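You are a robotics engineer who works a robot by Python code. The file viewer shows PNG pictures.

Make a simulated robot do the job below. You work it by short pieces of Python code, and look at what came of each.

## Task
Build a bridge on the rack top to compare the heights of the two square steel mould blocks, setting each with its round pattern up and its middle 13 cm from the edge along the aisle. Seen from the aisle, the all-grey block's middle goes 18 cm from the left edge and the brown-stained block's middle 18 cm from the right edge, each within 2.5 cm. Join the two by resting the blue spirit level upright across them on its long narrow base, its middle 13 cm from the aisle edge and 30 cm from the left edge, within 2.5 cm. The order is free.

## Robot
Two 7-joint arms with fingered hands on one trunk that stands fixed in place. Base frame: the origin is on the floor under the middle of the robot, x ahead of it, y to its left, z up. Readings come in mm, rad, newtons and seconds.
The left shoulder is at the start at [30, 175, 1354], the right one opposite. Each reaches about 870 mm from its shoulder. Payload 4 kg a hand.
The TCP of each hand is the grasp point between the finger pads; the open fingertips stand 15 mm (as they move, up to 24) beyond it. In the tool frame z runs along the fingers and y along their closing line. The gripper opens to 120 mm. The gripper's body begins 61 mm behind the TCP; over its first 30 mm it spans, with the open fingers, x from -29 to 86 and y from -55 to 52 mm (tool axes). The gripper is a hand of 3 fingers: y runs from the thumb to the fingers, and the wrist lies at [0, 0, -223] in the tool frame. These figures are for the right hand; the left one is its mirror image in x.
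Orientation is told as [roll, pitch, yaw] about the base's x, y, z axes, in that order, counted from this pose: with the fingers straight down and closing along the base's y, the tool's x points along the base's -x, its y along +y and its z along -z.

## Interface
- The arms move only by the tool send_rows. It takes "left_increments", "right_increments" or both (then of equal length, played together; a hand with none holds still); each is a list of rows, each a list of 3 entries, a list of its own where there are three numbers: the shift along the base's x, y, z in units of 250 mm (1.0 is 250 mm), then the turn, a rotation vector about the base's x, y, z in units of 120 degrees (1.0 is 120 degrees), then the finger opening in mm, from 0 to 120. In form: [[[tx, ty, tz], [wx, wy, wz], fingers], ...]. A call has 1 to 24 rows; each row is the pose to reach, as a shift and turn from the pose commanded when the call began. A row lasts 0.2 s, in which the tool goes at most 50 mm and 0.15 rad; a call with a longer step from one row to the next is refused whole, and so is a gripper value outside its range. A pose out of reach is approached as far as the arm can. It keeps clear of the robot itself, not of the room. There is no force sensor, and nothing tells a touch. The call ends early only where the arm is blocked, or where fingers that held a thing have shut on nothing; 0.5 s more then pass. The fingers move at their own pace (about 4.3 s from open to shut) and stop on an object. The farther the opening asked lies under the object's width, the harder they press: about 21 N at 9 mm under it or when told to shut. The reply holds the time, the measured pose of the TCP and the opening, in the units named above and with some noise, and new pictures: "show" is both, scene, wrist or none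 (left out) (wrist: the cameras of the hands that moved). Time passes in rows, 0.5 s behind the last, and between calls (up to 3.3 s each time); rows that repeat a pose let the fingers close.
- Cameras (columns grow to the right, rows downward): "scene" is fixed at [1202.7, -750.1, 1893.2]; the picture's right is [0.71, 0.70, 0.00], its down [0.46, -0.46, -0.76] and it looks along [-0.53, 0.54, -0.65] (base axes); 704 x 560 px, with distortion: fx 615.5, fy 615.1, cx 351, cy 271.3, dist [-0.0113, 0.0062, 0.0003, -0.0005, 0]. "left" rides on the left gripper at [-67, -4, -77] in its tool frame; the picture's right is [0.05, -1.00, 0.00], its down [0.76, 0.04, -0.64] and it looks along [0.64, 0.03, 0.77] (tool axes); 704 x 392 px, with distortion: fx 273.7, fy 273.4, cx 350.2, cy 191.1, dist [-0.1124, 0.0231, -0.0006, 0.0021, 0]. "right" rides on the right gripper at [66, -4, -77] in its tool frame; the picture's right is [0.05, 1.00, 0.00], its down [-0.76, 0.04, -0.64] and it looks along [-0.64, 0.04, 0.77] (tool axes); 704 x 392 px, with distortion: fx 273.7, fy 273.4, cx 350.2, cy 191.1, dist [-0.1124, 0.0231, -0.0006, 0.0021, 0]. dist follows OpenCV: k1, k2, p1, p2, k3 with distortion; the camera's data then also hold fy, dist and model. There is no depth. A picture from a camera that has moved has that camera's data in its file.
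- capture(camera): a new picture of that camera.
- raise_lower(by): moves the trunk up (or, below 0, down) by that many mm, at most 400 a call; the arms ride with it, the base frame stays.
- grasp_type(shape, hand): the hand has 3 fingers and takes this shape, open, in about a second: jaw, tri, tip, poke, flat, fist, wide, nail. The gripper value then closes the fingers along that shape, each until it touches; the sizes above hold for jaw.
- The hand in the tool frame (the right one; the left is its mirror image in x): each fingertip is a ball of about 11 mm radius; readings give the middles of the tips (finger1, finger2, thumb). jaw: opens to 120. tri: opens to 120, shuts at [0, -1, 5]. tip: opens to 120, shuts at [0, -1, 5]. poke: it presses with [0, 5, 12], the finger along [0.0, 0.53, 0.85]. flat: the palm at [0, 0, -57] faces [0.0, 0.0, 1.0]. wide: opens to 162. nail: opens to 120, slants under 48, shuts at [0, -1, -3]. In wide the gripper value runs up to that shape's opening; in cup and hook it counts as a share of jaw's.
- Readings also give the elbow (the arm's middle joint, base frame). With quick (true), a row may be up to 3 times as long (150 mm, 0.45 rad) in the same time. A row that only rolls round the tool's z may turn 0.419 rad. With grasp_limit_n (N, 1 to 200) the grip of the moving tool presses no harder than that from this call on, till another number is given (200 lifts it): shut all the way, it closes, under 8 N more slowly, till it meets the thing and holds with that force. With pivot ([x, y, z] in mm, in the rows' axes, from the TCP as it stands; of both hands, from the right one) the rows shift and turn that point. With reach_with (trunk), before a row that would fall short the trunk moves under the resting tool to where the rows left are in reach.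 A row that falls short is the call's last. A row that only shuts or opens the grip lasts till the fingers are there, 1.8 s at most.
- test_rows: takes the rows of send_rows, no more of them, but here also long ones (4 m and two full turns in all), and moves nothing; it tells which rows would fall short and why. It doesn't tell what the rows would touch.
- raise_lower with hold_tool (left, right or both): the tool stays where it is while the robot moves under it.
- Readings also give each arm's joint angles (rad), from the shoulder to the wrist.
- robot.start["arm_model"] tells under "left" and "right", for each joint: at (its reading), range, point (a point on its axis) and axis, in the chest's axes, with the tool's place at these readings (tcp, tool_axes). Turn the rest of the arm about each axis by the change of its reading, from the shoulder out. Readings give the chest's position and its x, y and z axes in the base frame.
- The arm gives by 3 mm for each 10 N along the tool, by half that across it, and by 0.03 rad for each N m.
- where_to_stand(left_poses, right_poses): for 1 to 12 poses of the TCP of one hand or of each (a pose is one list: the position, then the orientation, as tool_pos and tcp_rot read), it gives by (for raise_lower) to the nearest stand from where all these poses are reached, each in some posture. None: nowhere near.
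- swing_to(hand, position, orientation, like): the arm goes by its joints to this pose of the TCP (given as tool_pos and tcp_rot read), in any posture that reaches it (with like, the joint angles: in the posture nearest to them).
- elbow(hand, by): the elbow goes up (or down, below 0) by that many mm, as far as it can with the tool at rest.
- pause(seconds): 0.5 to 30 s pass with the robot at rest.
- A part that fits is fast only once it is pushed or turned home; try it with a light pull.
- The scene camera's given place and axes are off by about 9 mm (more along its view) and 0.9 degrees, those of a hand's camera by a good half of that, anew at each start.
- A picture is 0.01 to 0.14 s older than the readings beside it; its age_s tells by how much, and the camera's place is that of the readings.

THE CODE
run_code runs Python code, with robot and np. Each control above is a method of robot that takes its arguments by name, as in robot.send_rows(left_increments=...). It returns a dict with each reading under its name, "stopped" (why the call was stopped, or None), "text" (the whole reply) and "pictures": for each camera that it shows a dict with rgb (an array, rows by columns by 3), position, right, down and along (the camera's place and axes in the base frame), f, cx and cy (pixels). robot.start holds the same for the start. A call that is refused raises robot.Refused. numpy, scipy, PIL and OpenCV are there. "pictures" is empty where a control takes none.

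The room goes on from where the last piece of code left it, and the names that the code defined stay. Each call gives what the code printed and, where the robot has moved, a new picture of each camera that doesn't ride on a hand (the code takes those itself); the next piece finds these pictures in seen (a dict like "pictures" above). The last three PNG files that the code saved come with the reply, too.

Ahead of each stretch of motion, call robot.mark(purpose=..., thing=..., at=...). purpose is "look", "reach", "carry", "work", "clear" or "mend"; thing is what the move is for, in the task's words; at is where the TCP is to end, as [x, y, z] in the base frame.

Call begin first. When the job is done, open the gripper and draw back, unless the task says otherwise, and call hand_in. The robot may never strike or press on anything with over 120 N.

Request:
begin()

```text
The code runs in /workdir/runs/start0.
clock: 0.0
left_tool_pos: [446.3, 19.6, 1331.1]
left_tcp_rot: [0.001, -0.002, -0.002]
left_grip_width: 120.0
left_shape: jaw
left_fingertips: [[-15.2, 70.9, 5.4], [14.7, 71.0, 5.3], [1.2, -71.6, 2.5]]
left_joint angles: [-0.579, 0.506, -0.143, 1.653, -0.269, 1.154, 2.149]
left_elbow: [192.2, 173.7, 1647.1]
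right_tool_pos: [333.4, -410.9, 1366.2]
right_tcp_rot: [0.0, 0.001, -0.002]
right_grip_width: 120.2
right_shape: jaw
right_fingertips: [[14.5, 68.8, 4.8], [-14.7, 70.4, 5.6], [0.7, -72.1, 3.6]]
right_joint angles: [0.424, -0.028, -0.01, 1.819, -0.339, 1.218, -1.909]
right_elbow: [55.5, -297.8, 1663.7]
trunk travel left (down, up): [-416.0, 124.0]
chest position: [1.2, 0.5, 1354.6]
chest axes: [[1.0, -0.0004, -0.0003], [0.0004, 1.0, 0.0], [0.0003, 0.0, 1.0]]
at 0 s; pictures: scene
```

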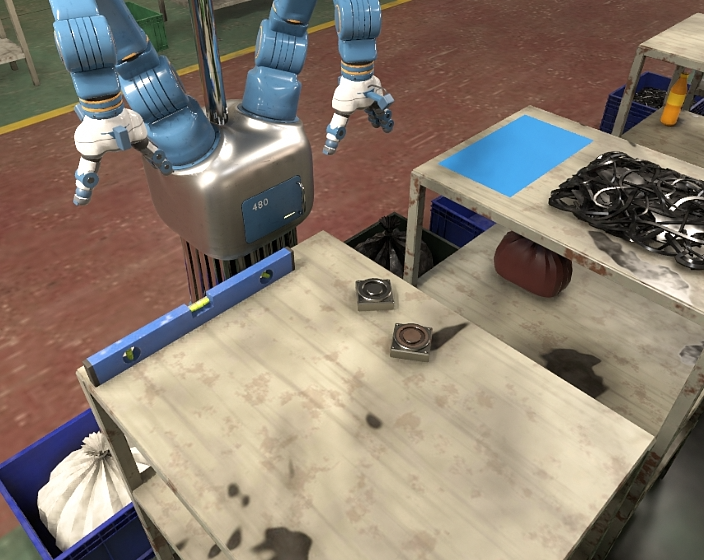

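```python
import cv2, json
from PIL import Image
print(robot.start.keys())
print(robot.start['arm_model'])
P={}
for c in ['scene','left','right']:
    r=robot.capture(camera=c)
    p=r['pictures'][c]
    P[c]=p
    print(c,{k:v for k,v in p.items() if k!='rgb'})
    im=Image.fromarray(p['rgb'])
    im.resize((im.width*2,im.height*2),Image.LANCZOS).save(f'{c}0.png')
```

```text
dict_keys(['stopped', 'text', 'clock', 'left_tool_pos', 'left_tcp_rot', 'left_grip_width', 'left_shape', 'left_fingertips', 'left_joint angles', 'left_elbow', 'right_tool_pos', 'right_tcp_rot', 'right_grip_width', 'right_shape', 'right_fingertips', 'right_joint angles', 'right_elbow', 'trunk travel left (down, up)', 'chest position', 'chest axes', 'pictures', 'arm_model'])
{'left': {'at': [-0.57997, 0.50702, -0.14259, 1.65265, -0.26843, 1.15454, 2.14815], 'range': [[-2.25147, 2.25147], [-1.46608, 2.05949], [-2.56563, 2.56563], [0.03491, 2.56563], [-2.86234, 2.86234], [-2.00713, 2.00713], [-3.00197, 3.00197]], 'point': [[29.6, 120.2, -150.1], [29.6, 175.0, 0.2], [70.1, 180.0, 91.3], [193.5, 173.7, 292.0], [285.7, 124.7, 284.2], [445.8, 20.1, 200.1], [445.9, 20.0, 130.1]], 'axis': [[-0.0003, 0.3429, 0.9394], [0.5481, 0.7857, -0.2867], [-0.4059, -0.0498, -0.9126], [0.4387, 0.8654, -0.2424], [-0.7659, 0.5011, 0.4028], [0.5476, 0.8367, 0.0004], [-0.0016, 0.0006, 1.0]], 'slides': [False, False, False, False, False, False, False], 'tcp': [446.1, 19.9, -22.5], 'tool_axes': [[-1.0, 0.0022, -0.0016], [0.0022, 1.0, -0.0006], [0.0016, -0.0006, -1.0]]}, 'right': {'at': [0.42446, -0.02758, -0.01065, 1.81828, -0.33772, 1.21737, -1.90852], 'range': [[-2.25147, 2.25147], [-1.46608, 2.05949], [-2.56563, 2.56563], [0.03491, 2.56563], [-2.86234, 2.86234], [-2.00713, 2.00713], [-3.00197, 3.00197]], 'point': [[29.6, -120.1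, -150.1], [29.6, -175.0, 0.2], [27.1, -208.1, 94.3], [53.8, -300.1, 309.8], [147.9, -345.9, 307.6], [332.8, -411.0, 235.4], [332.8, -411.0, 165.4]], 'axis': [[0.0003, 0.3429, -0.9394], [0.4118, 0.856, 0.3126], [-0.0254, -0.3321, 0.9429], [0.4215, 0.8517, 0.3113], [0.8851, -0.3117, -0.3457], [0.3323, 0.9432, 0.0004], [0.0004, 0.0002, -1.0]], 'slides': [False, False, False, False, False, False, False], 'tcp': [332.9, -410.9, 12.8], 'tool_axes': [[-1.0, 0.001, -0.0004], [0.001, 1.0, 0.0002], [0.0004, 0.0002, -1.0]]}}
scene {'position': array([1202.7, -750.1, 1893.2]), 'right': array([0.7119, 0.7023, 0.    ]), 'down': array([ 0.4564, -0.4627, -0.76  ]), 'along': array([-0.5337,  0.541 , -0.65  ]), 'f': 615.5, 'cx': 351.0, 'cy': 271.3, 'fy': 615.1, 'dist': array([-0.0113,  0.0062,  0.0003, -0.0005,  0.    ]), 'model': 'radial', 'age_s': 0.048}
left {'position': array([ 514. ,   15.8, 1407.4]), 'right': array([-5.700e-02, -9.984e-01,  3.000e-04]), 'down': array([-0.7642,  0.0438,  0.6435]), 'along': array([-0.6424,  0.0364, -0.7655]), 'f': 273.7, 'cx': 350.2, 'cy': 191.1, 'fy': 273.4, 'dist': array([-0.1124,  0.0231, -0.0006,  0.0021,  0.    ]), 'model': 'radial', 'age_s': 0.036}
right {'position': array([ 267.4, -415.5, 1442.8]), 'right': array([-5.320e-02,  9.986e-01,  9.000e-04]), 'down': array([0.7642, 0.0402, 0.6438]), 'along': array([ 0.6428,  0.0349, -0.7653]), 'f': 273.7, 'cx': 350.2, 'cy': 191.1, 'fy': 273.4, 'dist': array([-0.1124,  0.0231, -0.0006,  0.0021,  0.    ]), 'model': 'radial', 'age_s': 0.053}
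at 0 s; pictures: scene0.png, left0.png, right0.png
```

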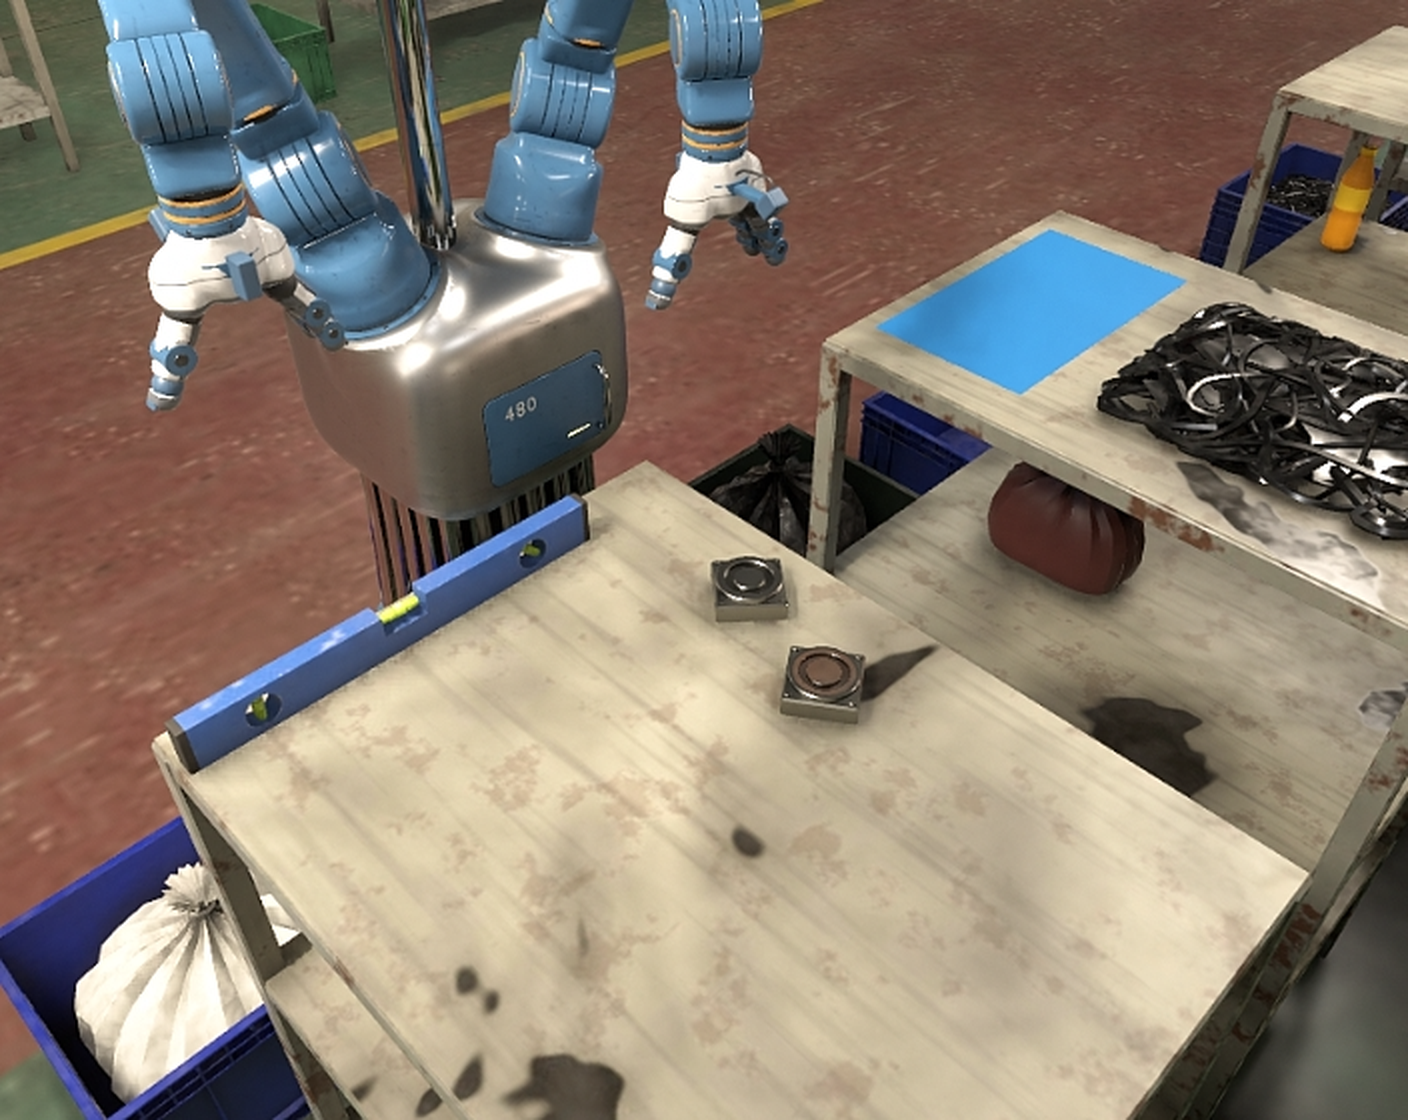

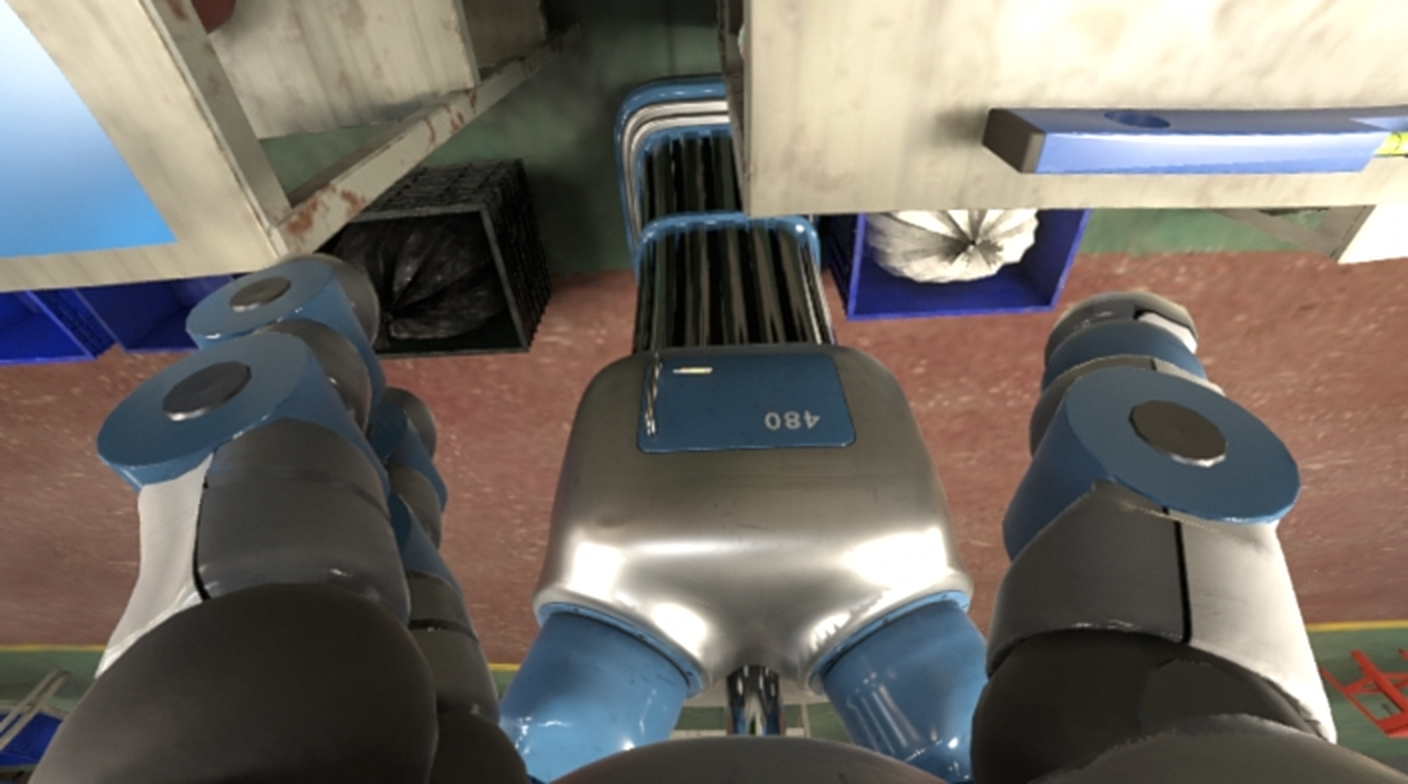

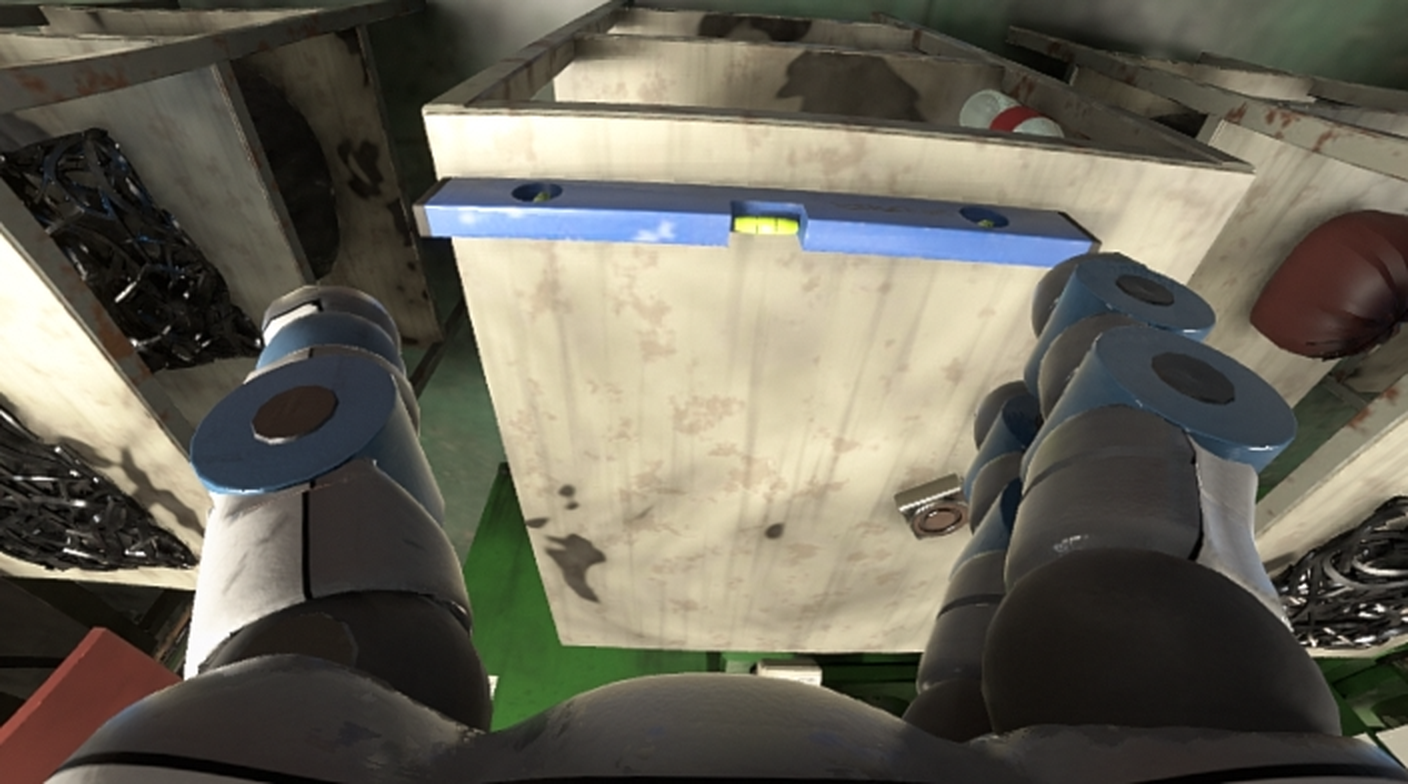

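```python
from PIL import ImageDraw
def K(p): return np.array([[p['f'],0,p['cx']],[0,p.get('fy',p['f']),p['cy']],[0,0,1.]])
def Rm(p): return np.stack([p['right'],p['down'],p['along']],1).astype(float)
def ray(p,uv):
    x=cv2.undistortPointsIter(np.array([[uv]],float),K(p),np.array(p['dist'],float),None,None,(3,100,1e-9))[0,0]
    d=Rm(p)@np.array([x[0],x[1],1.]); return np.array(p['position'],float),d/np.linalg.norm(d)
def onz(p,uv,z):
    o,d=ray(p,uv); return o+d*(z-o[2])/d[2]
def proj(p,X):
    X=np.atleast_2d(np.array(X,float)); c=(X-p['position'])@Rm(p)
    return cv2.projectPoints(c,np.zeros(3),np.zeros(3),K(p),np.array(p['dist'],float))[0][:,0]
def tri(obs):
    A=np.zeros((3,3));b=np.zeros(3);L=[]
    for p,uv in obs:
        o,d=ray(p,uv);M=np.eye(3)-np.outer(d,d);A+=M;b+=M@o;L.append((o,M))
    X=np.linalg.solve(A,b);return X.round(1),[round(float(np.linalg.norm(M@(X-o))),1) for o,M in L]
def crop(p,box,s=8,step=10,pts=None):
    x0,y0,x1,y1=box
    im=Image.fromarray(p['rgb']).crop(box).resize(((x1-x0)*s,(y1-y0)*s),Image.BICUBIC)
    d=ImageDraw.Draw(im)
    for x in range((x0+step-1)//step*step,x1,step):
        X=(x-x0+.5)*s; d.line([X,0,X,8],fill='red'); d.text((X+2,8),str(x),fill='red')
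        for y in range((y0+step-1)//step*step,y1,step):
            Y=(y-y0+.5)*s; d.ellipse([X-1,Y-1,X+1,Y+1],fill='red')
    for y in range((y0+step-1)//step*step,y1,step):
        Y=(y-y0+.5)*s; d.line([0,Y,8,Y],fill='red'); d.text((10,Y-5),str(y),fill='red')
    if pts is not None:
        for u,v in pts:
            X=(u-x0+.5)*s;Y=(v-y0+.5)*s; d.ellipse([X-3,Y-3,X+3,Y+3],outline='lime')
    return im
def sheet(ims,name,cols=2):
    w=max(i.width for i in ims);h=max(i.height for i in ims)
    rows=(len(ims)+cols-1)//cols
    S=Image.new('RGB',(w*cols,h*rows))
    for k,i in enumerate(ims): S.paste(i,((k%cols)*w,(k//cols)*h))
    S.save(name)
S,L,R=P['scene'],P['left'],P['right']
sheet([crop(S,(65,340,135,400)),crop(S,(270,220,340,280)),crop(S,(340,265,410,325)),crop(S,(378,312,448,372))],'a.png')
sheet([crop(R,(195,40,275,130),7),crop(R,(515,60,640,140),7),crop(R,(430,225,500,285)),crop(L,(360,40,530,120),5)],'b.png')
```

```text
at 0 s; pictures: a.png, b.png
```

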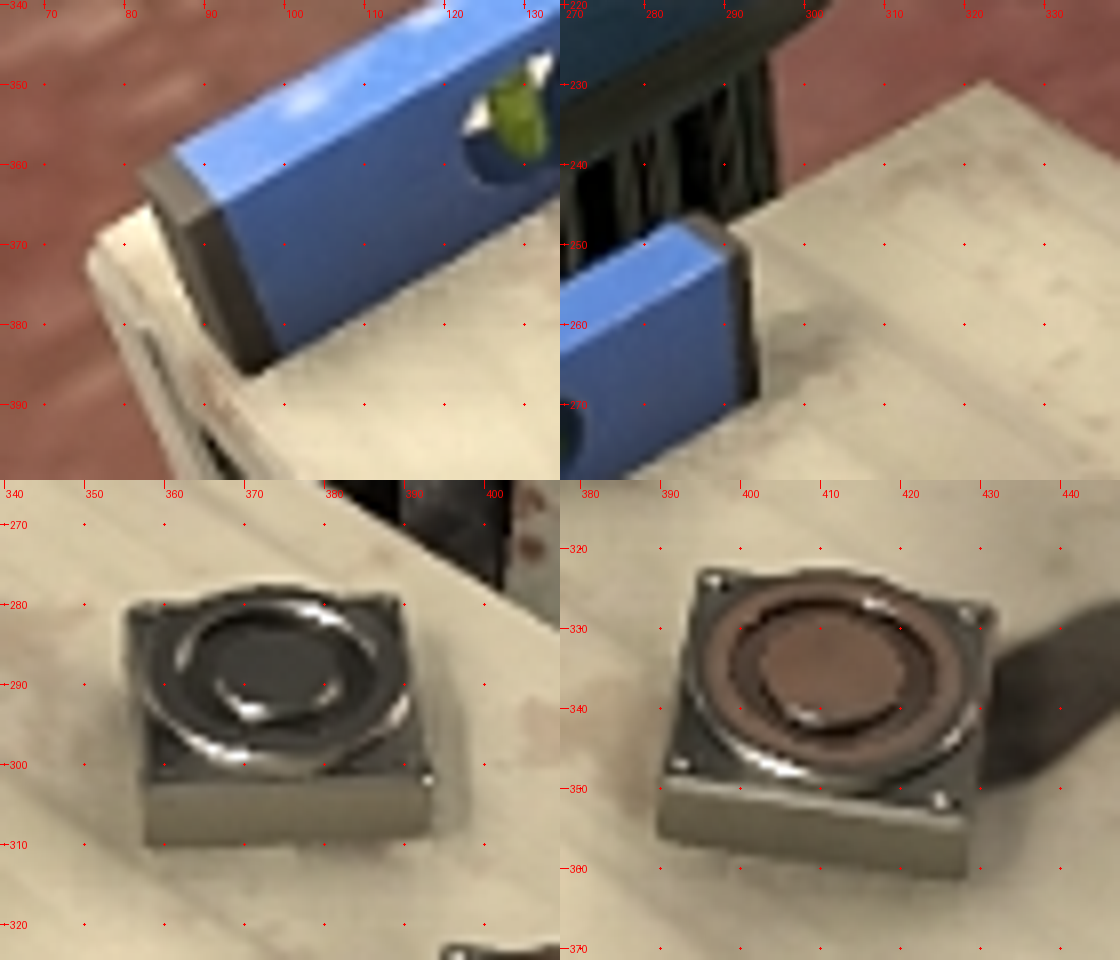

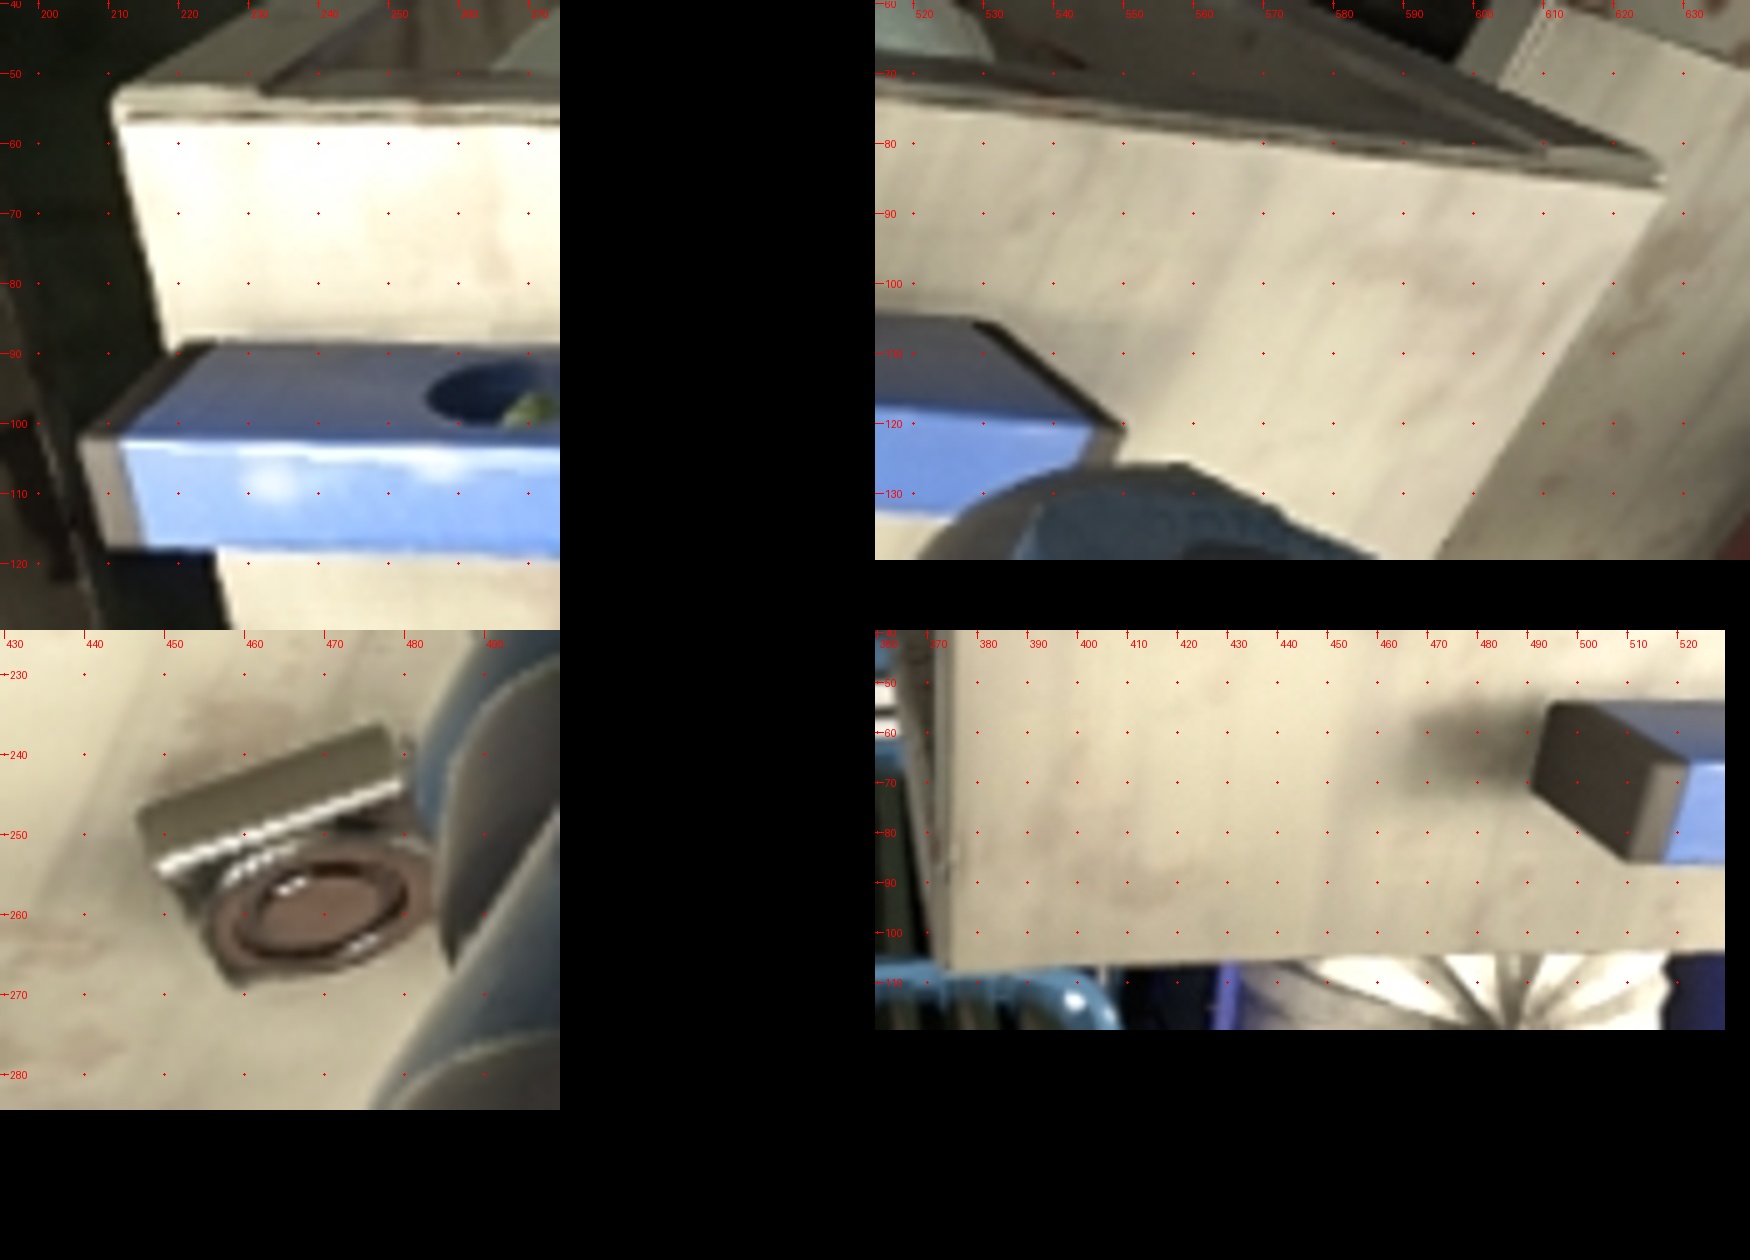

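```python
F={
'FL':[(S,(322.8,229.5)),(R,(627.5,86.8)),(L,(374.8,107.3))],
'FR':[(S,(76.0,369.5)),(R,(211.0,57.2))],
'lvR_top_near':[(S,(82,360.8)),(R,(206,102))],
'lvR_top_far':[(S,(88.3,367.3)),(R,(209.5,117.7))],
'lvL_top_near':[(S,(286.3,245.7)),(R,(550.5,121)),(L,(510.5,85.8))],
'lvL_top_far':[(S,(293,250.5)),(L,(515.5,66.2))],
'lvL_bot_far':[(S,(294.5,269)),(L,(494.5,54))],
'brown':[(S,(411.5,335)),(R,(469.7,258.8))],
'spot':[(S,(373.3,420.5)),(R,(386.8,265))],
'spot2':[(S,(232.7,489.5)),(R,(283.5,245))],
'spot3':[(S,(245.3,499.5)),(R,(285.5,251.5))],
}
for k,v in F.items(): print(k,tri(v))
print(tri(F['FL'][1:]),tri(F['lvL_top_near'][1:]))
for t in [(446.3,19.6-71.6,1331.1-2.5),(333.4-.7,-410.9-72.1,1366.2-3.6)]: print(proj(S,t))
```

```text
FL (array([ 366.4,   -1.6, 1063.3]), [6.6, 7.7, 6.8])
FR (array([ 363.4, -590.4, 1066.2]), [5.3, 5.3])
lvR_top_near (array([ 405. , -585. , 1117.9]), [5.5, 5.5])
lvR_top_far (array([ 426.2, -585. , 1118.7]), [5.9, 5.9])
lvL_top_near (array([ 409.9, -143. , 1119.8]), [6.8, 8.1, 7.6])
lvL_top_far (array([ 437.2, -145.6, 1123.5]), [4.7, 4.7])
lvL_bot_far (array([ 436.9, -145.1, 1073.7]), [4.3, 4.3])
brown (array([ 743.3, -128.7, 1090.3]), [1.6, 1.6])
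spot (array([ 808.6, -299.6, 1065.1]), [0.2, 0.2])
spot2 (array([ 745.4, -534.4, 1066.7]), [1.4, 1.4])
spot3 (array([ 770.2, -531.9, 1065.6]), [2.4, 2.4])
(array([ 363.9,   -5.4, 1068.1]), [5.9, 5.9]) (array([ 406.5, -146.4, 1123.3]), [6.5, 6.5])
[[325.16365836 143.29270601]]
[[ 72.78366158 195.76034617]]
at 0 s; pictures: none, as the robot has not moved
```

```python
def avg(c,n=8):
    ps=[robot.capture(camera=c)['pictures'][c] for _ in range(n)]
    p=dict(ps[-1]); p['rgb']=np.mean([q['rgb'].astype(float) for q in ps],0).round().astype(np.uint8)
    for k in ['position','right','down','along']: p[k]=np.mean([q[k] for q in ps],0)
    p['cam']=c
    return p
S,L,R=avg('scene'),avg('left'),avg('right')
r=robot.capture(camera='scene'); print(r['text'])
from scipy.spatial.transform import Rotation as Rot
R0=np.diag([-1.,1,-1])
def toolR(rpy): return Rot.from_euler('xyz',rpy).as_matrix()@R0
def tips(r,h): return np.array(r[h+'_tool_pos'])+np.array(r[h+'_fingertips'])@toolR(r[h+'_tcp_rot']).T
st=robot.start
sheet([crop(S,(55,110,185,215),6,pts=proj(S,tips(st,'right'))),crop(S,(305,60,435,165),6,pts=proj(S,tips(st,'left')))],'a.png')
# top-down views
def ortho(p,z,x0=330,x1=1300,y0=-640,y1=50,s=1.0):
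    xs=np.arange(x1,x0,-1/s); ys=np.arange(y1,y0,-1/s)
    X,Y=np.meshgrid(xs,ys,indexing='ij')
    W=np.stack([X,Y,np.full_like(X,z)],-1).reshape(-1,3)
    c=(W-p['position'])@Rm(p); x=c[:,0]/c[:,2]; y=c[:,1]/c[:,2]; r2=x*x+y*y
    k1,k2,p1,p2,_=p['dist']; g=1+k1*r2+k2*r2*r2
    u=p['f']*(x*g+2*p1*x*y+p2*(r2+2*x*x))+p['cx']; v=p['fy']*(y*g+p1*(r2+2*y*y)+2*p2*x*y)+p['cy']
    u[c[:,2]<1]=-10
    return cv2.remap(p['rgb'],u.reshape(X.shape).astype(np.float32),v.reshape(X.shape).astype(np.float32),cv2.INTER_CUBIC)
Image.fromarray(np.hstack([ortho(S,1066),ortho(R,1066)])).save('b.png')
```

```text
taken
at 0 s; pictures: a.png, b.png
```

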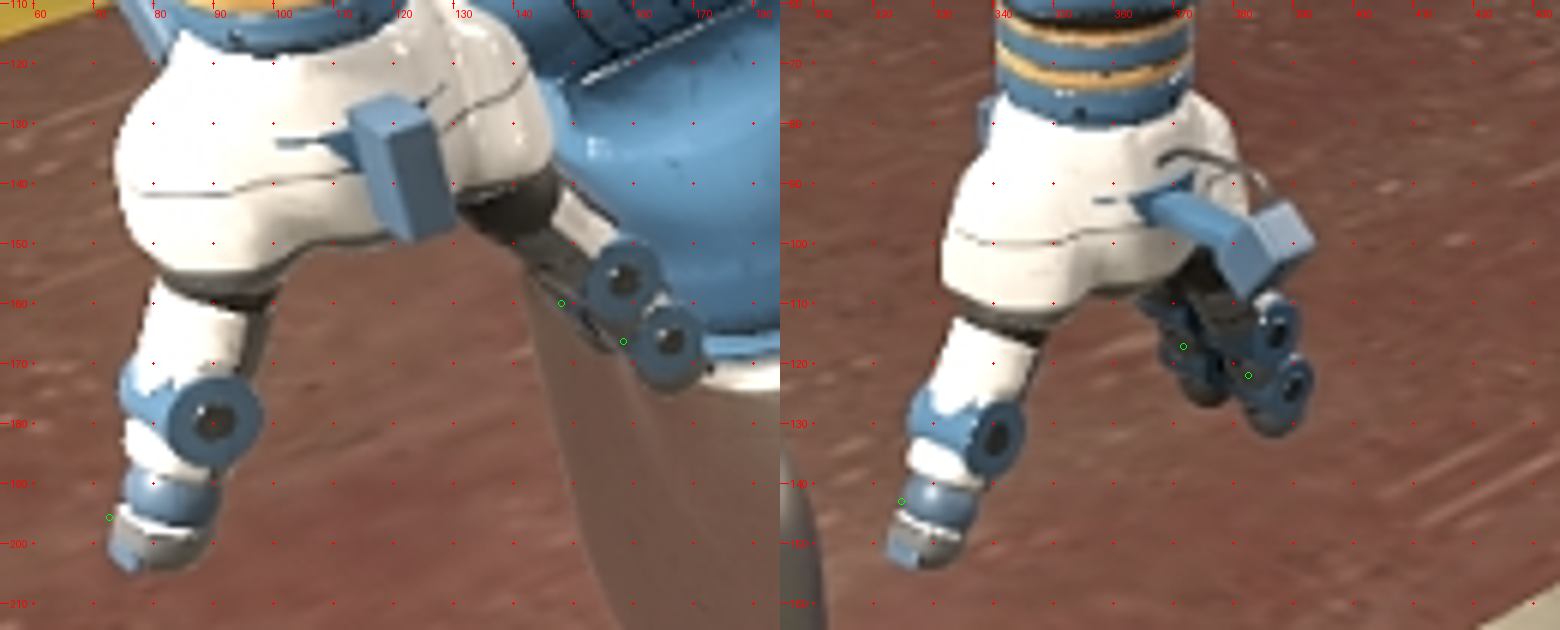

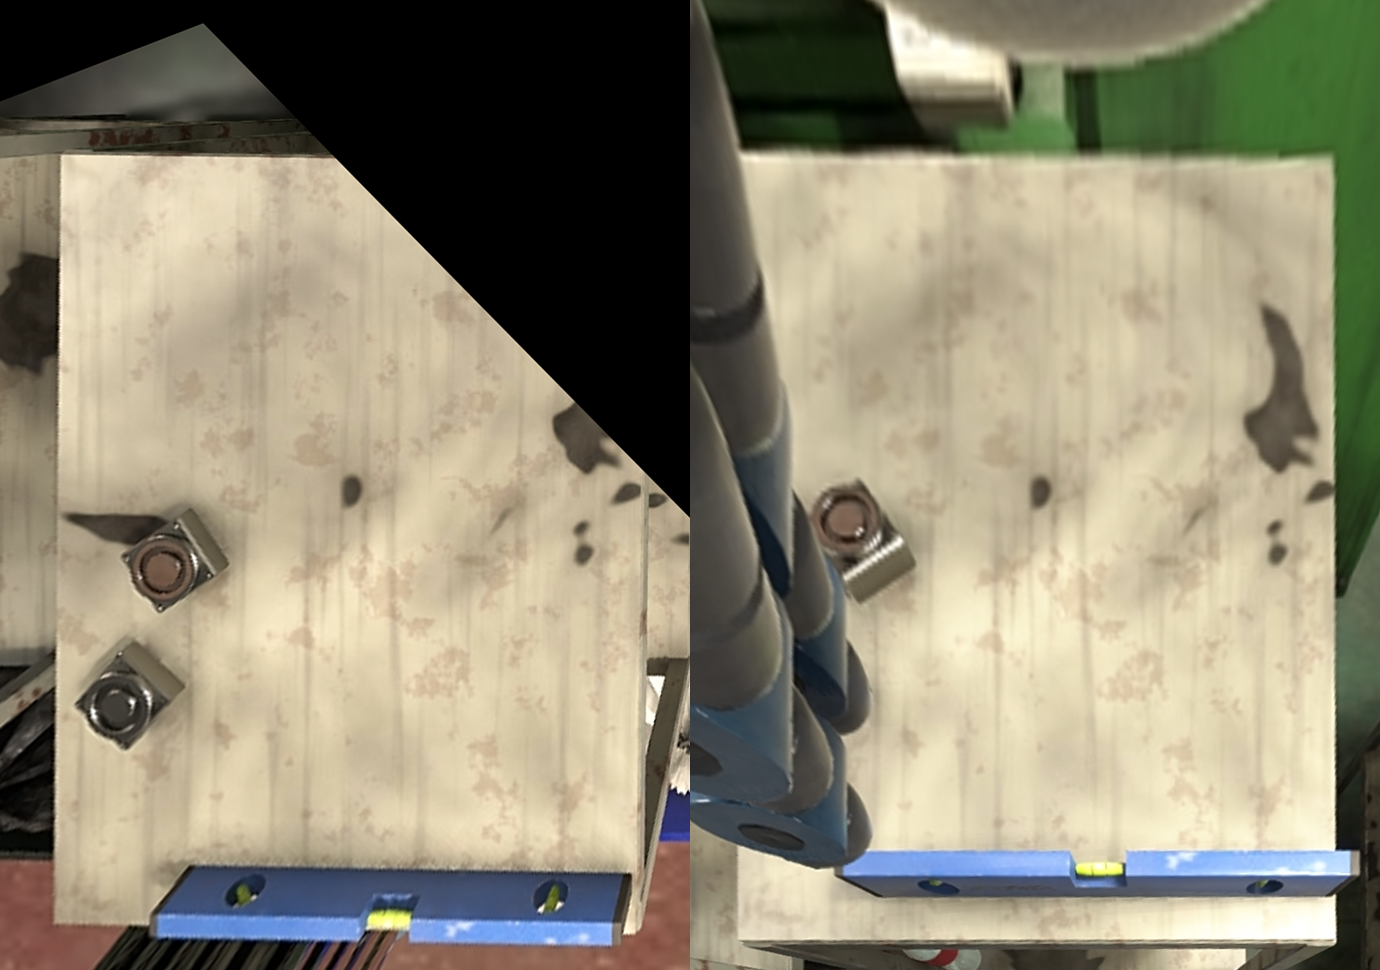

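```python
from scipy.optimize import least_squares
S['cam']='scene';L['cam']='left';R['cam']='right'
CAL={'scene':np.zeros(6),'left':np.zeros(6),'right':np.zeros(6)}
def cor(p,c=None):
    c=CAL[p['cam']] if c is None else c
    M=Rm(p); u,_,vt=np.linalg.svd(M); M=u@vt
    q=dict(p); q['position']=p['position']+M@c[:3]; M2=M@Rot.from_rotvec(c[3:]).as_matrix()
    q['right'],q['down'],q['along']=M2.T; return q
def hp(im):
    g=im.astype(np.float32)[...,1]; return cv2.GaussianBlur(g,(0,0),1.5)/(cv2.GaussianBlur(g,(0,0),12)+1)
def match(pa,pb,z,pts,h=30,m=20,th=.7):
    qa,qb=cor(pa),cor(pb)
    A=hp(ortho(qa,z));B=hp(ortho(qb,z)); out=[]
    for x,y in pts:
        i=int(1300-x);j=int(50-y)
        t=A[i-h:i+h,j-h:j+h]; w=B[i-h-m:i+h+m,j-h-m:j+h+m]
        c=cv2.matchTemplate(w,t,cv2.TM_CCOEFF_NORMED); a,b=np.unravel_index(c.argmax(),c.shape)
        if c.max()>th and 0<a<2*m and 0<b<2*m:
            da=.5*(c[a-1,b]-c[a+1,b])/(c[a-1,b]-2*c[a,b]+c[a+1,b]); db=.5*(c[a,b-1]-c[a,b+1])/(c[a,b-1]-2*c[a,b]+c[a,b+1])
            dx=-(a+da-m);dy=-(b+db-m)
            out.append(([(pa,tuple(proj(qa,(x,y,z))[0])),(pb,tuple(proj(qb,(x+dx,y+dy,z))[0]))],(x,y,round(float(dx),1),round(float(dy),1),round(float(c.max()),2))))
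    return out
M=match(S,R,1066,[(x,y) for x in range(500,880,60) for y in range(-540,-220,60)]+[(1000,-400),(980,-200),(1100,-250)])
print([m[1] for m in M])
plane=[m[0] for m in M]+[F['FL'],F['FR'],F['lvL_bot_far']]
free=[F[k] for k in ['lvR_top_near','lvR_top_far','lvL_top_near','lvL_top_far','brown']]
tr,tl=tips(st,'right'),tips(st,'left')
known=[(S,tr[2],(81.5,198.5),1.5),(S,tr[1],(165,168.5),1.5),(S,tl[2],(329.5,149),1.5),(S,tl[0],(386.5,127),1.5),(S,tl[1],(375.5,122),1.5)]
def BA(plane,free,known):
    cams=['scene','left','right']
    X0=[np.zeros(18),[1066.]]+[tri([(cor(p),u) for p,u in o])[0][:2] for o in plane]+[tri([(cor(p),u) for p,u in o])[0] for o in free]
    x0=np.concatenate(X0); n=len(plane)
    pics={}
    for i,o in enumerate(plane+free):
        for p,u in o: e=pics.setdefault(id(p),(p,[],[])); e[1].append(i); e[2].append(u)
    def unp(x):
        C={c:x[6*i:6*i+6]*np.array([1,1,1,.001,.001,.001]) for i,c in enumerate(cams)}
        W=np.vstack([np.c_[x[19:19+2*n].reshape(-1,2),np.full(n,x[18])],x[19+2*n:].reshape(-1,3)])
        return C,W
    def f(x):
        C,W=unp(x); res=[]
        for p,I,U in pics.values(): res.append(((proj(cor(p,C[p['cam']]),W[I])-np.array(U))/.5).ravel())
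        for p,X,u,s in known: res.append((proj(cor(p,C[p['cam']]),X)[0]-u)/s)
        res.append(C['scene']/np.array([5,5,9,.01,.01,.01]))
        for c in ['left','right']: res.append(C[c]/np.array([3,3,4,.006,.006,.006]))
        return np.concatenate(res)
    s=least_squares(f,x0,loss='soft_l1',f_scale=2.)
    C,W=unp(s.x); CAL.update(C)
    sd=np.sqrt(np.diag(np.linalg.inv(s.jac.T@s.jac)))
    print('rms',np.sqrt(np.mean(s.fun**2)).round(2),'z',s.x[18].round(1),'+-',sd[18].round(1))
    for c in cams: print(c,C[c][:3].round(1),np.degrees(C[c][3:]).round(2))
    return s.x[18],W
ZT,W=BA(plane,free,known); print(W[-8:].round(1))
Sc,Rc,Lc=cor(S),cor(R),cor(L)
def top_from(p,ub,ut):
    b=onz(p,ub,ZT); s=least_squares(lambda h:proj(p,b+[0,0,h[0]])[0]-ut,[20.]); return b.round(1),s.x.round(1)
print('grey',top_from(Sc,(357.5,310.3),(357.3,302.3)),top_from(Sc,(393.3,308.7),(393.7,301)))
print('brown',top_from(Sc,(389.5,356),(390,348.3)),top_from(Sc,(428,361.5),(429,354)),top_from(Rc,(446.3,247),(449,254.5)),top_from(Rc,(477.3,236.2),(480.5,243.3)))
for u in [(355,280.3),(389,278.6),(393.7,301),(357.3,302.3),(394.7,322.3),(432,327.3),(429,354),(390,348.3)]: print(onz(Sc,u,ZT+21).round(1))
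```

```text
[(500, -540, -3.3, -7.0, 0.98), (500, -480, -4.4, -6.5, 0.96), (500, -420, -4.9, -5.8, 0.98), (500, -360, -6.4, -4.2, 0.98), (500, -300, -7.5, -3.1, 0.96), (500, -240, -8.6, -1.3, 0.94), (560, -540, -1.7, -6.3, 0.98), (560, -480, -3.4, -6.0, 0.97), (560, -420, -4.0, -4.8, 0.99), (560, -360, -4.9, -3.3, 0.98), (560, -300, -6.0, -2.0, 0.98), (560, -240, -7.2, -0.2, 0.98), (620, -540, -1.1, -5.6, 0.98), (620, -480, -2.2, -4.8, 0.98), (620, -420, -3.1, -3.6, 0.98), (620, -360, -3.8, -2.5, 0.98), (620, -300, -4.8, -0.8, 0.98), (620, -240, -5.3, 0.1, 0.99), (680, -540, -0.3, -4.8, 0.98), (680, -480, -1.4, -4.0, 0.99), (680, -420, -1.8, -2.8, 0.98), (680, -360, -2.8, -1.5, 0.99), (680, -300, -3.4, -0.1, 0.97), (680, -240, -4.4, 0.8, 0.99), (740, -540, 0.3, -3.6, 0.99), (740, -480, -0.7, -2.9, 0.99), (740, -420, -0.9, -2.1, 0.99), (740, -360, -1.9, -0.7, 0.98), (740, -300, -2.3, 0.2, 0.99), (740, -240, -2.9, 1.5, 0.99), (800, -540, 0.8, -3.1, 0.99), (800, -480, -0.1, -2.2, 0.99), (800, -420, -0.3, -1.7, 0.98), (800, -360, -0.7, 0.2, 0.99), (800, -300, -1.3, 1.2, 1.0), (800, -240, -2.2, 2.6, 0.95), (860, -480, 1.7, -1.1, 0.98), (860, -420, 0.7, -0.6, 0.96), (860, -360, -0.1, 0.7, 0.96), (860, -300, -0.9, 1.6, 0.95), (860, -240, -0.6, 3.2, 0.97), (980, -200, 0.7, 5.6, 0.95), (1100, -250, 3.6, 5.9, 0.88)]
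Traceback (most recent call last):
  File "code5", line 53, in <module>
    ZT,W=BA(plane,free,known); print(W[-8:].round(1))
         ~~^^^^^^^^^^^^^^^^^^
  File "code5", line 31, in BA
    X0=[np.zeros(18),[1066.]]+[tri([(cor(p),u) for p,u in o])[0][:2] for o in plane]+[tri([(cor(p),u) for p,u in o])[0] for o in free]
                                     ~~~^^^
  File "code5", line 5, in cor
    c=CAL[p['cam']] if c is None else c
          ~^^^^^^^
KeyError: 'cam'
at 0 s; pictures: none, as the robot has not moved
```

```python
for c in P: P[c]['cam']=c
mp={'scene':S,'left':L,'right':R}
for k in F: F[k]=[(mp[p['cam']],u) for p,u in F[k]]
plane=[m[0] for m in M]+[F['FL'],F['FR'],F['lvL_bot_far']]
free=[F[k] for k in ['lvR_top_near','lvR_top_far','lvL_top_near','lvL_top_far','brown']]
ZT,W=BA(plane,free,known); print(W[-8:].round(1))
Sc,Rc,Lc=cor(S),cor(R),cor(L)
def top_from(p,ub,ut):
    b=onz(p,ub,ZT); s=least_squares(lambda h:proj(p,b+[0,0,h[0]])[0]-ut,[20.]); return b.round(1),s.x.round(1)
print('grey',top_from(Sc,(357.5,310.3),(357.3,302.3)),top_from(Sc,(393.3,308.7),(393.7,301)))
print('brown',top_from(Sc,(389.5,356),(390,348.3)),top_from(Sc,(428,361.5),(429,354)),top_from(Rc,(446.3,247),(449,254.5)),top_from(Rc,(477.3,236.2),(480.5,243.3)))
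for u in [(355,280.3),(389,278.6),(393.7,301),(357.3,302.3),(394.7,322.3),(432,327.3),(429,354),(390,348.3)]: print(onz(Sc,u,ZT+21).round(1))
Image.fromarray(np.hstack([ortho(Sc,ZT+20,540,820,-200,0,3),ortho(Rc,ZT+20,540,820,-200,0,3)])).save('b.png')
sheet([crop(S,(345,270,405,320),14),crop(S,(380,315,440,365),14)],'a.png')
```

```text
rms 0.29 z 1072.3 +- 2.8
scene [ -0.4   0.5 -11.8] [ 0.31 -0.33 -0.3 ]
left [-0.7  1.1  7.4] [-0.19 -0.08 -0.09]
right [0.5 3.9 2.1] [-0.1  -0.39  0.19]
[[ 366.6   -6.  1072.3]
 [ 364.2 -594.8 1072.3]
 [ 427.4 -144.2 1072.3]
 [ 405.3 -589.5 1123.4]
 [ 426.3 -589.6 1124.2]
 [ 407.7 -144.5 1123.9]
 [ 427.8 -144.6 1122.8]
 [ 741.  -136.3 1099.2]]
grey (array([ 607.9, -139. , 1072.3]), array([21.2])) (array([ 653.9,  -86.6, 1072.3]), array([20.4]))
brown (array([ 731.3, -182.5, 1072.3]), array([20.2])) (array([ 788.4, -143.8, 1072.3]), array([19.7])) (array([ 735.1, -183.7, 1072.3]), array([20.5])) (array([ 697.4, -126.1, 1072.3]), array([19.4]))
[ 559.1  -96.8 1093.3]
[ 603.5  -44.9 1093.3]
[ 654.2  -87.1 1093.3]
[ 607.4 -139.2 1093.3]
[ 694.2 -128.8 1093.3]
[ 751.2  -90.  1093.3]
[ 789.2 -144.6 1093.3]
[ 731.8 -183.  1093.3]
at 0 s; pictures: b.png, a.png
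```

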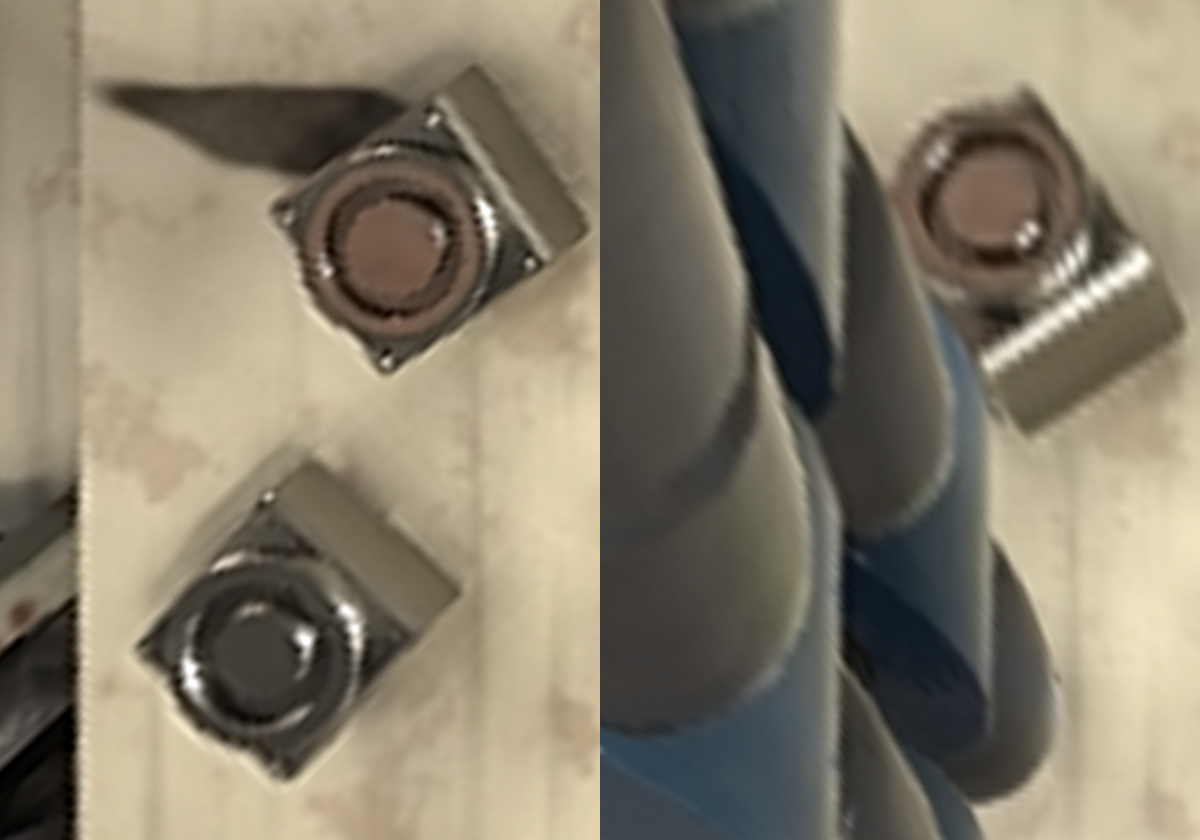

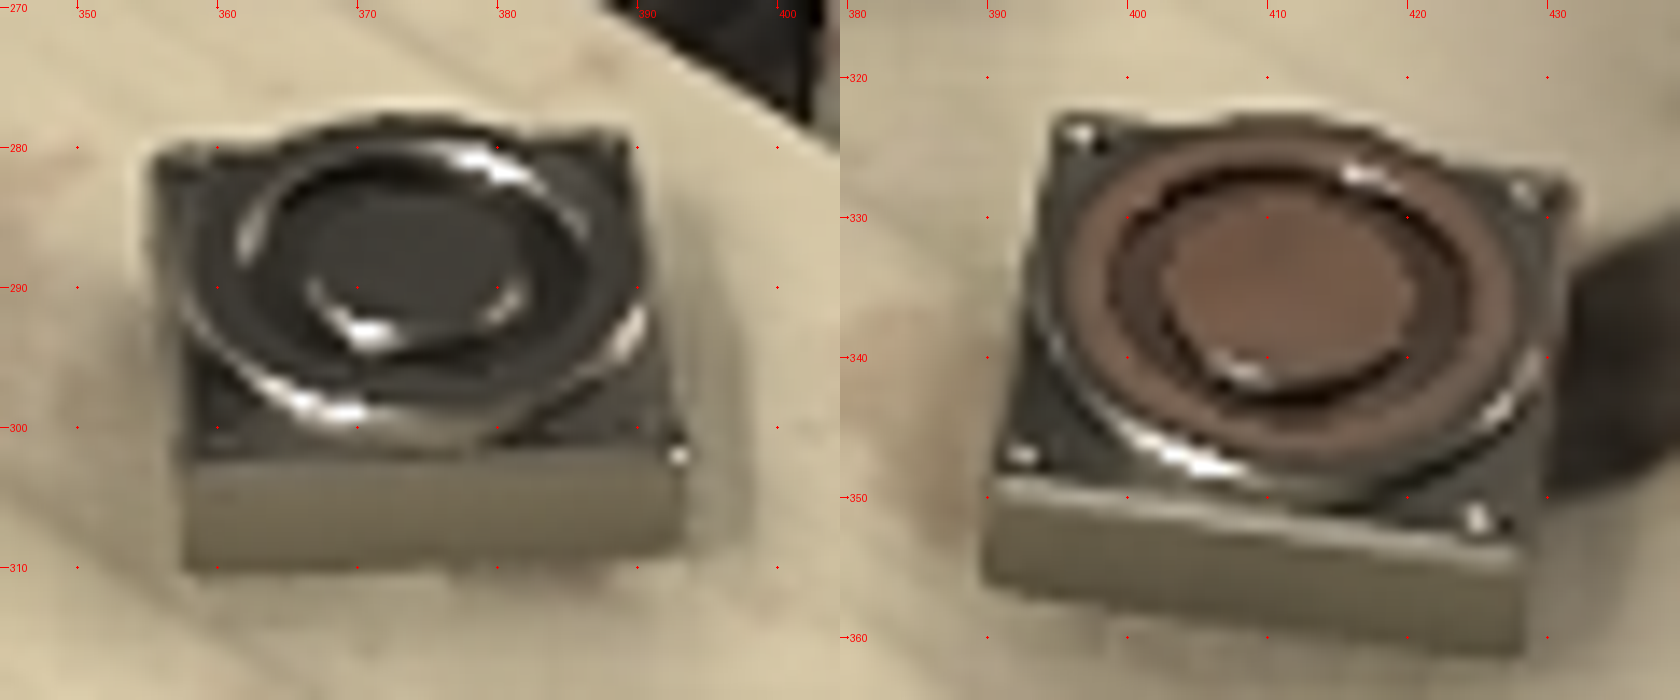

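```python
CMD={h:[np.array(st[h+'_tool_pos'],float),toolR([0,0,0]),120.] for h in ['left','right']}
def HR(yaw,pitch=0,roll=0):
    # yaw about base z; pitch about the (level) closing line; roll about the tool's x
    return Rot.from_euler('z',yaw,degrees=True).as_matrix()@R0@Rot.from_euler('y',pitch,degrees=True).as_matrix()@Rot.from_euler('x',roll,degrees=True).as_matrix()
def rpy(Rt): return Rot.from_matrix(Rt@R0).as_euler('xyz')
def row(h,p,Rt,g):
    return [((np.array(p)-CMD[h][0])/250).tolist(),(Rot.from_matrix(Rt@CMD[h][1].T).as_rotvec()/np.radians(120)).tolist(),float(g)]
B=np.array([742.5,-136.5]);G=np.array([606,-92.])
T68=np.array([[15,44,8],[-15,44,8],[0,-46,4.]])
for pit,rol in [(16,5),(18,5),(20,5),(22,5),(24,5),(26,5)]:
    Rt=HR(-146,pit,-rol); t=T68@Rt.T; c=(t[0]+t[1]+2*t[2])/4
    p=np.r_[B-c[:2],1071+12.5-t[:,2].min()]; w=p-223*Rt[:,2]
    print(pit,rol,p.round(1),'tipz',(p[2]+t[:,2]-1071).round(1),'wrist',w.round(),np.linalg.norm(w-[30.8,-174.5,1354.8]).round(1))
    print('   ',robot.test_rows(right_increments=[row('right',p-80*Rt[:,2],Rt,95),row('right',p,Rt,95)])['text'])
for pit in [0,-3,-5]:
    Rt=HR(-41.5,pit,-2); p=np.r_[G,1092];w=p-223*Rt[:,2]
    print(pit,np.linalg.norm(w-[30.8,175.5,1354.8]).round(1),robot.test_rows(left_increments=[row('left',p+[0,0,80],Rt,95),row('left',p,Rt,95),row('left',[495,-186,1092],HR(0,pit,-2),95)])['text'])
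```

```text
16 5 [ 741.4 -137.8 1091.6] tipz [20.8 12.5 12.9] wrist [ 680. -156. 1305.] 651.1
    right hand would fall short: row 2 (row 2: the arm is stretched; short by 21.0 mm and 0.0 rad; no clear posture reaches the last pose from here; it does with the tool turned by [0.279, -0.436, 0.052] rad about the base axes; with reach_with the robot looks for a place from which the rows are in reach)
right fingertips at the last pose, as now bent (base frame): [[792.0, -188.0, 1097.0], [768.0, -204.0, 1089.0], [704.0, -77.0, 1083.0]]
18 5 [ 741.2 -137.9 1092.1] tipz [21.8 12.5 13.5] wrist [ 673. -160. 1303.] 644.8
    every row is in reach
right fingertips at the last pose, as now bent (base frame): [[792.0, -188.0, 1098.0], [768.0, -204.0, 1089.0], [704.0, -77.0, 1084.0]]
20 5 [ 741.  -138.1 1092.5] tipz [22.8 12.5 14. ] wrist [ 667. -164. 1301.] 638.7
    every row is in reach
right fingertips at the last pose, as now bent (base frame): [[791.0, -189.0, 1099.0], [768.0, -204.0, 1089.0], [704.0, -77.0, 1084.0]]
22 5 [ 740.9 -138.2 1093. ] tipz [23.7 12.5 14.5] wrist [ 661. -169. 1299.] 632.7
    every row is in reach
right fingertips at the last pose, as now bent (base frame): [[791.0, -189.0, 1100.0], [768.0, -204.0, 1089.0], [704.0, -77.0, 1085.0]]
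24 5 [ 740.7 -138.3 1093.4] tipz [24.7 12.5 15.1] wrist [ 655. -173. 1296.] 626.9
    every row is in reach
right fingertips at the last pose, as now bent (base frame): [[791.0, -189.0, 1101.0], [768.0, -204.0, 1089.0], [704.0, -77.0, 1085.0]]
26 5 [ 740.6 -138.4 1093.8] tipz [25.7 12.5 15.6] wrist [ 649. -177. 1293.] 621.2
    every row is in reach
right fingertips at the last pose, as now bent (base frame): [[790.0, -189.0, 1102.0], [768.0, -204.0, 1088.0], [704.0, -77.0, 1086.0]]
0 633.4 every row is in reach
left fingertips at the last pose, as now bent (base frame): [[510.0, -115.0, 1089.0], [480.0, -115.0, 1089.0], [495.0, -258.0, 1087.0]]
-3 622.3 every row is in reach
left fingertips at the last pose, as now bent (base frame): [[510.0, -115.0, 1090.0], [481.0, -115.0, 1089.0], [495.0, -258.0, 1087.0]]
-5 614.9 every row is in reach
left fingertips at the last pose, as now bent (base frame): [[511.0, -115.0, 1091.0], [481.0, -115.0, 1088.0], [496.0, -258.0, 1087.0]]
at 0 s; pictures: scene
```

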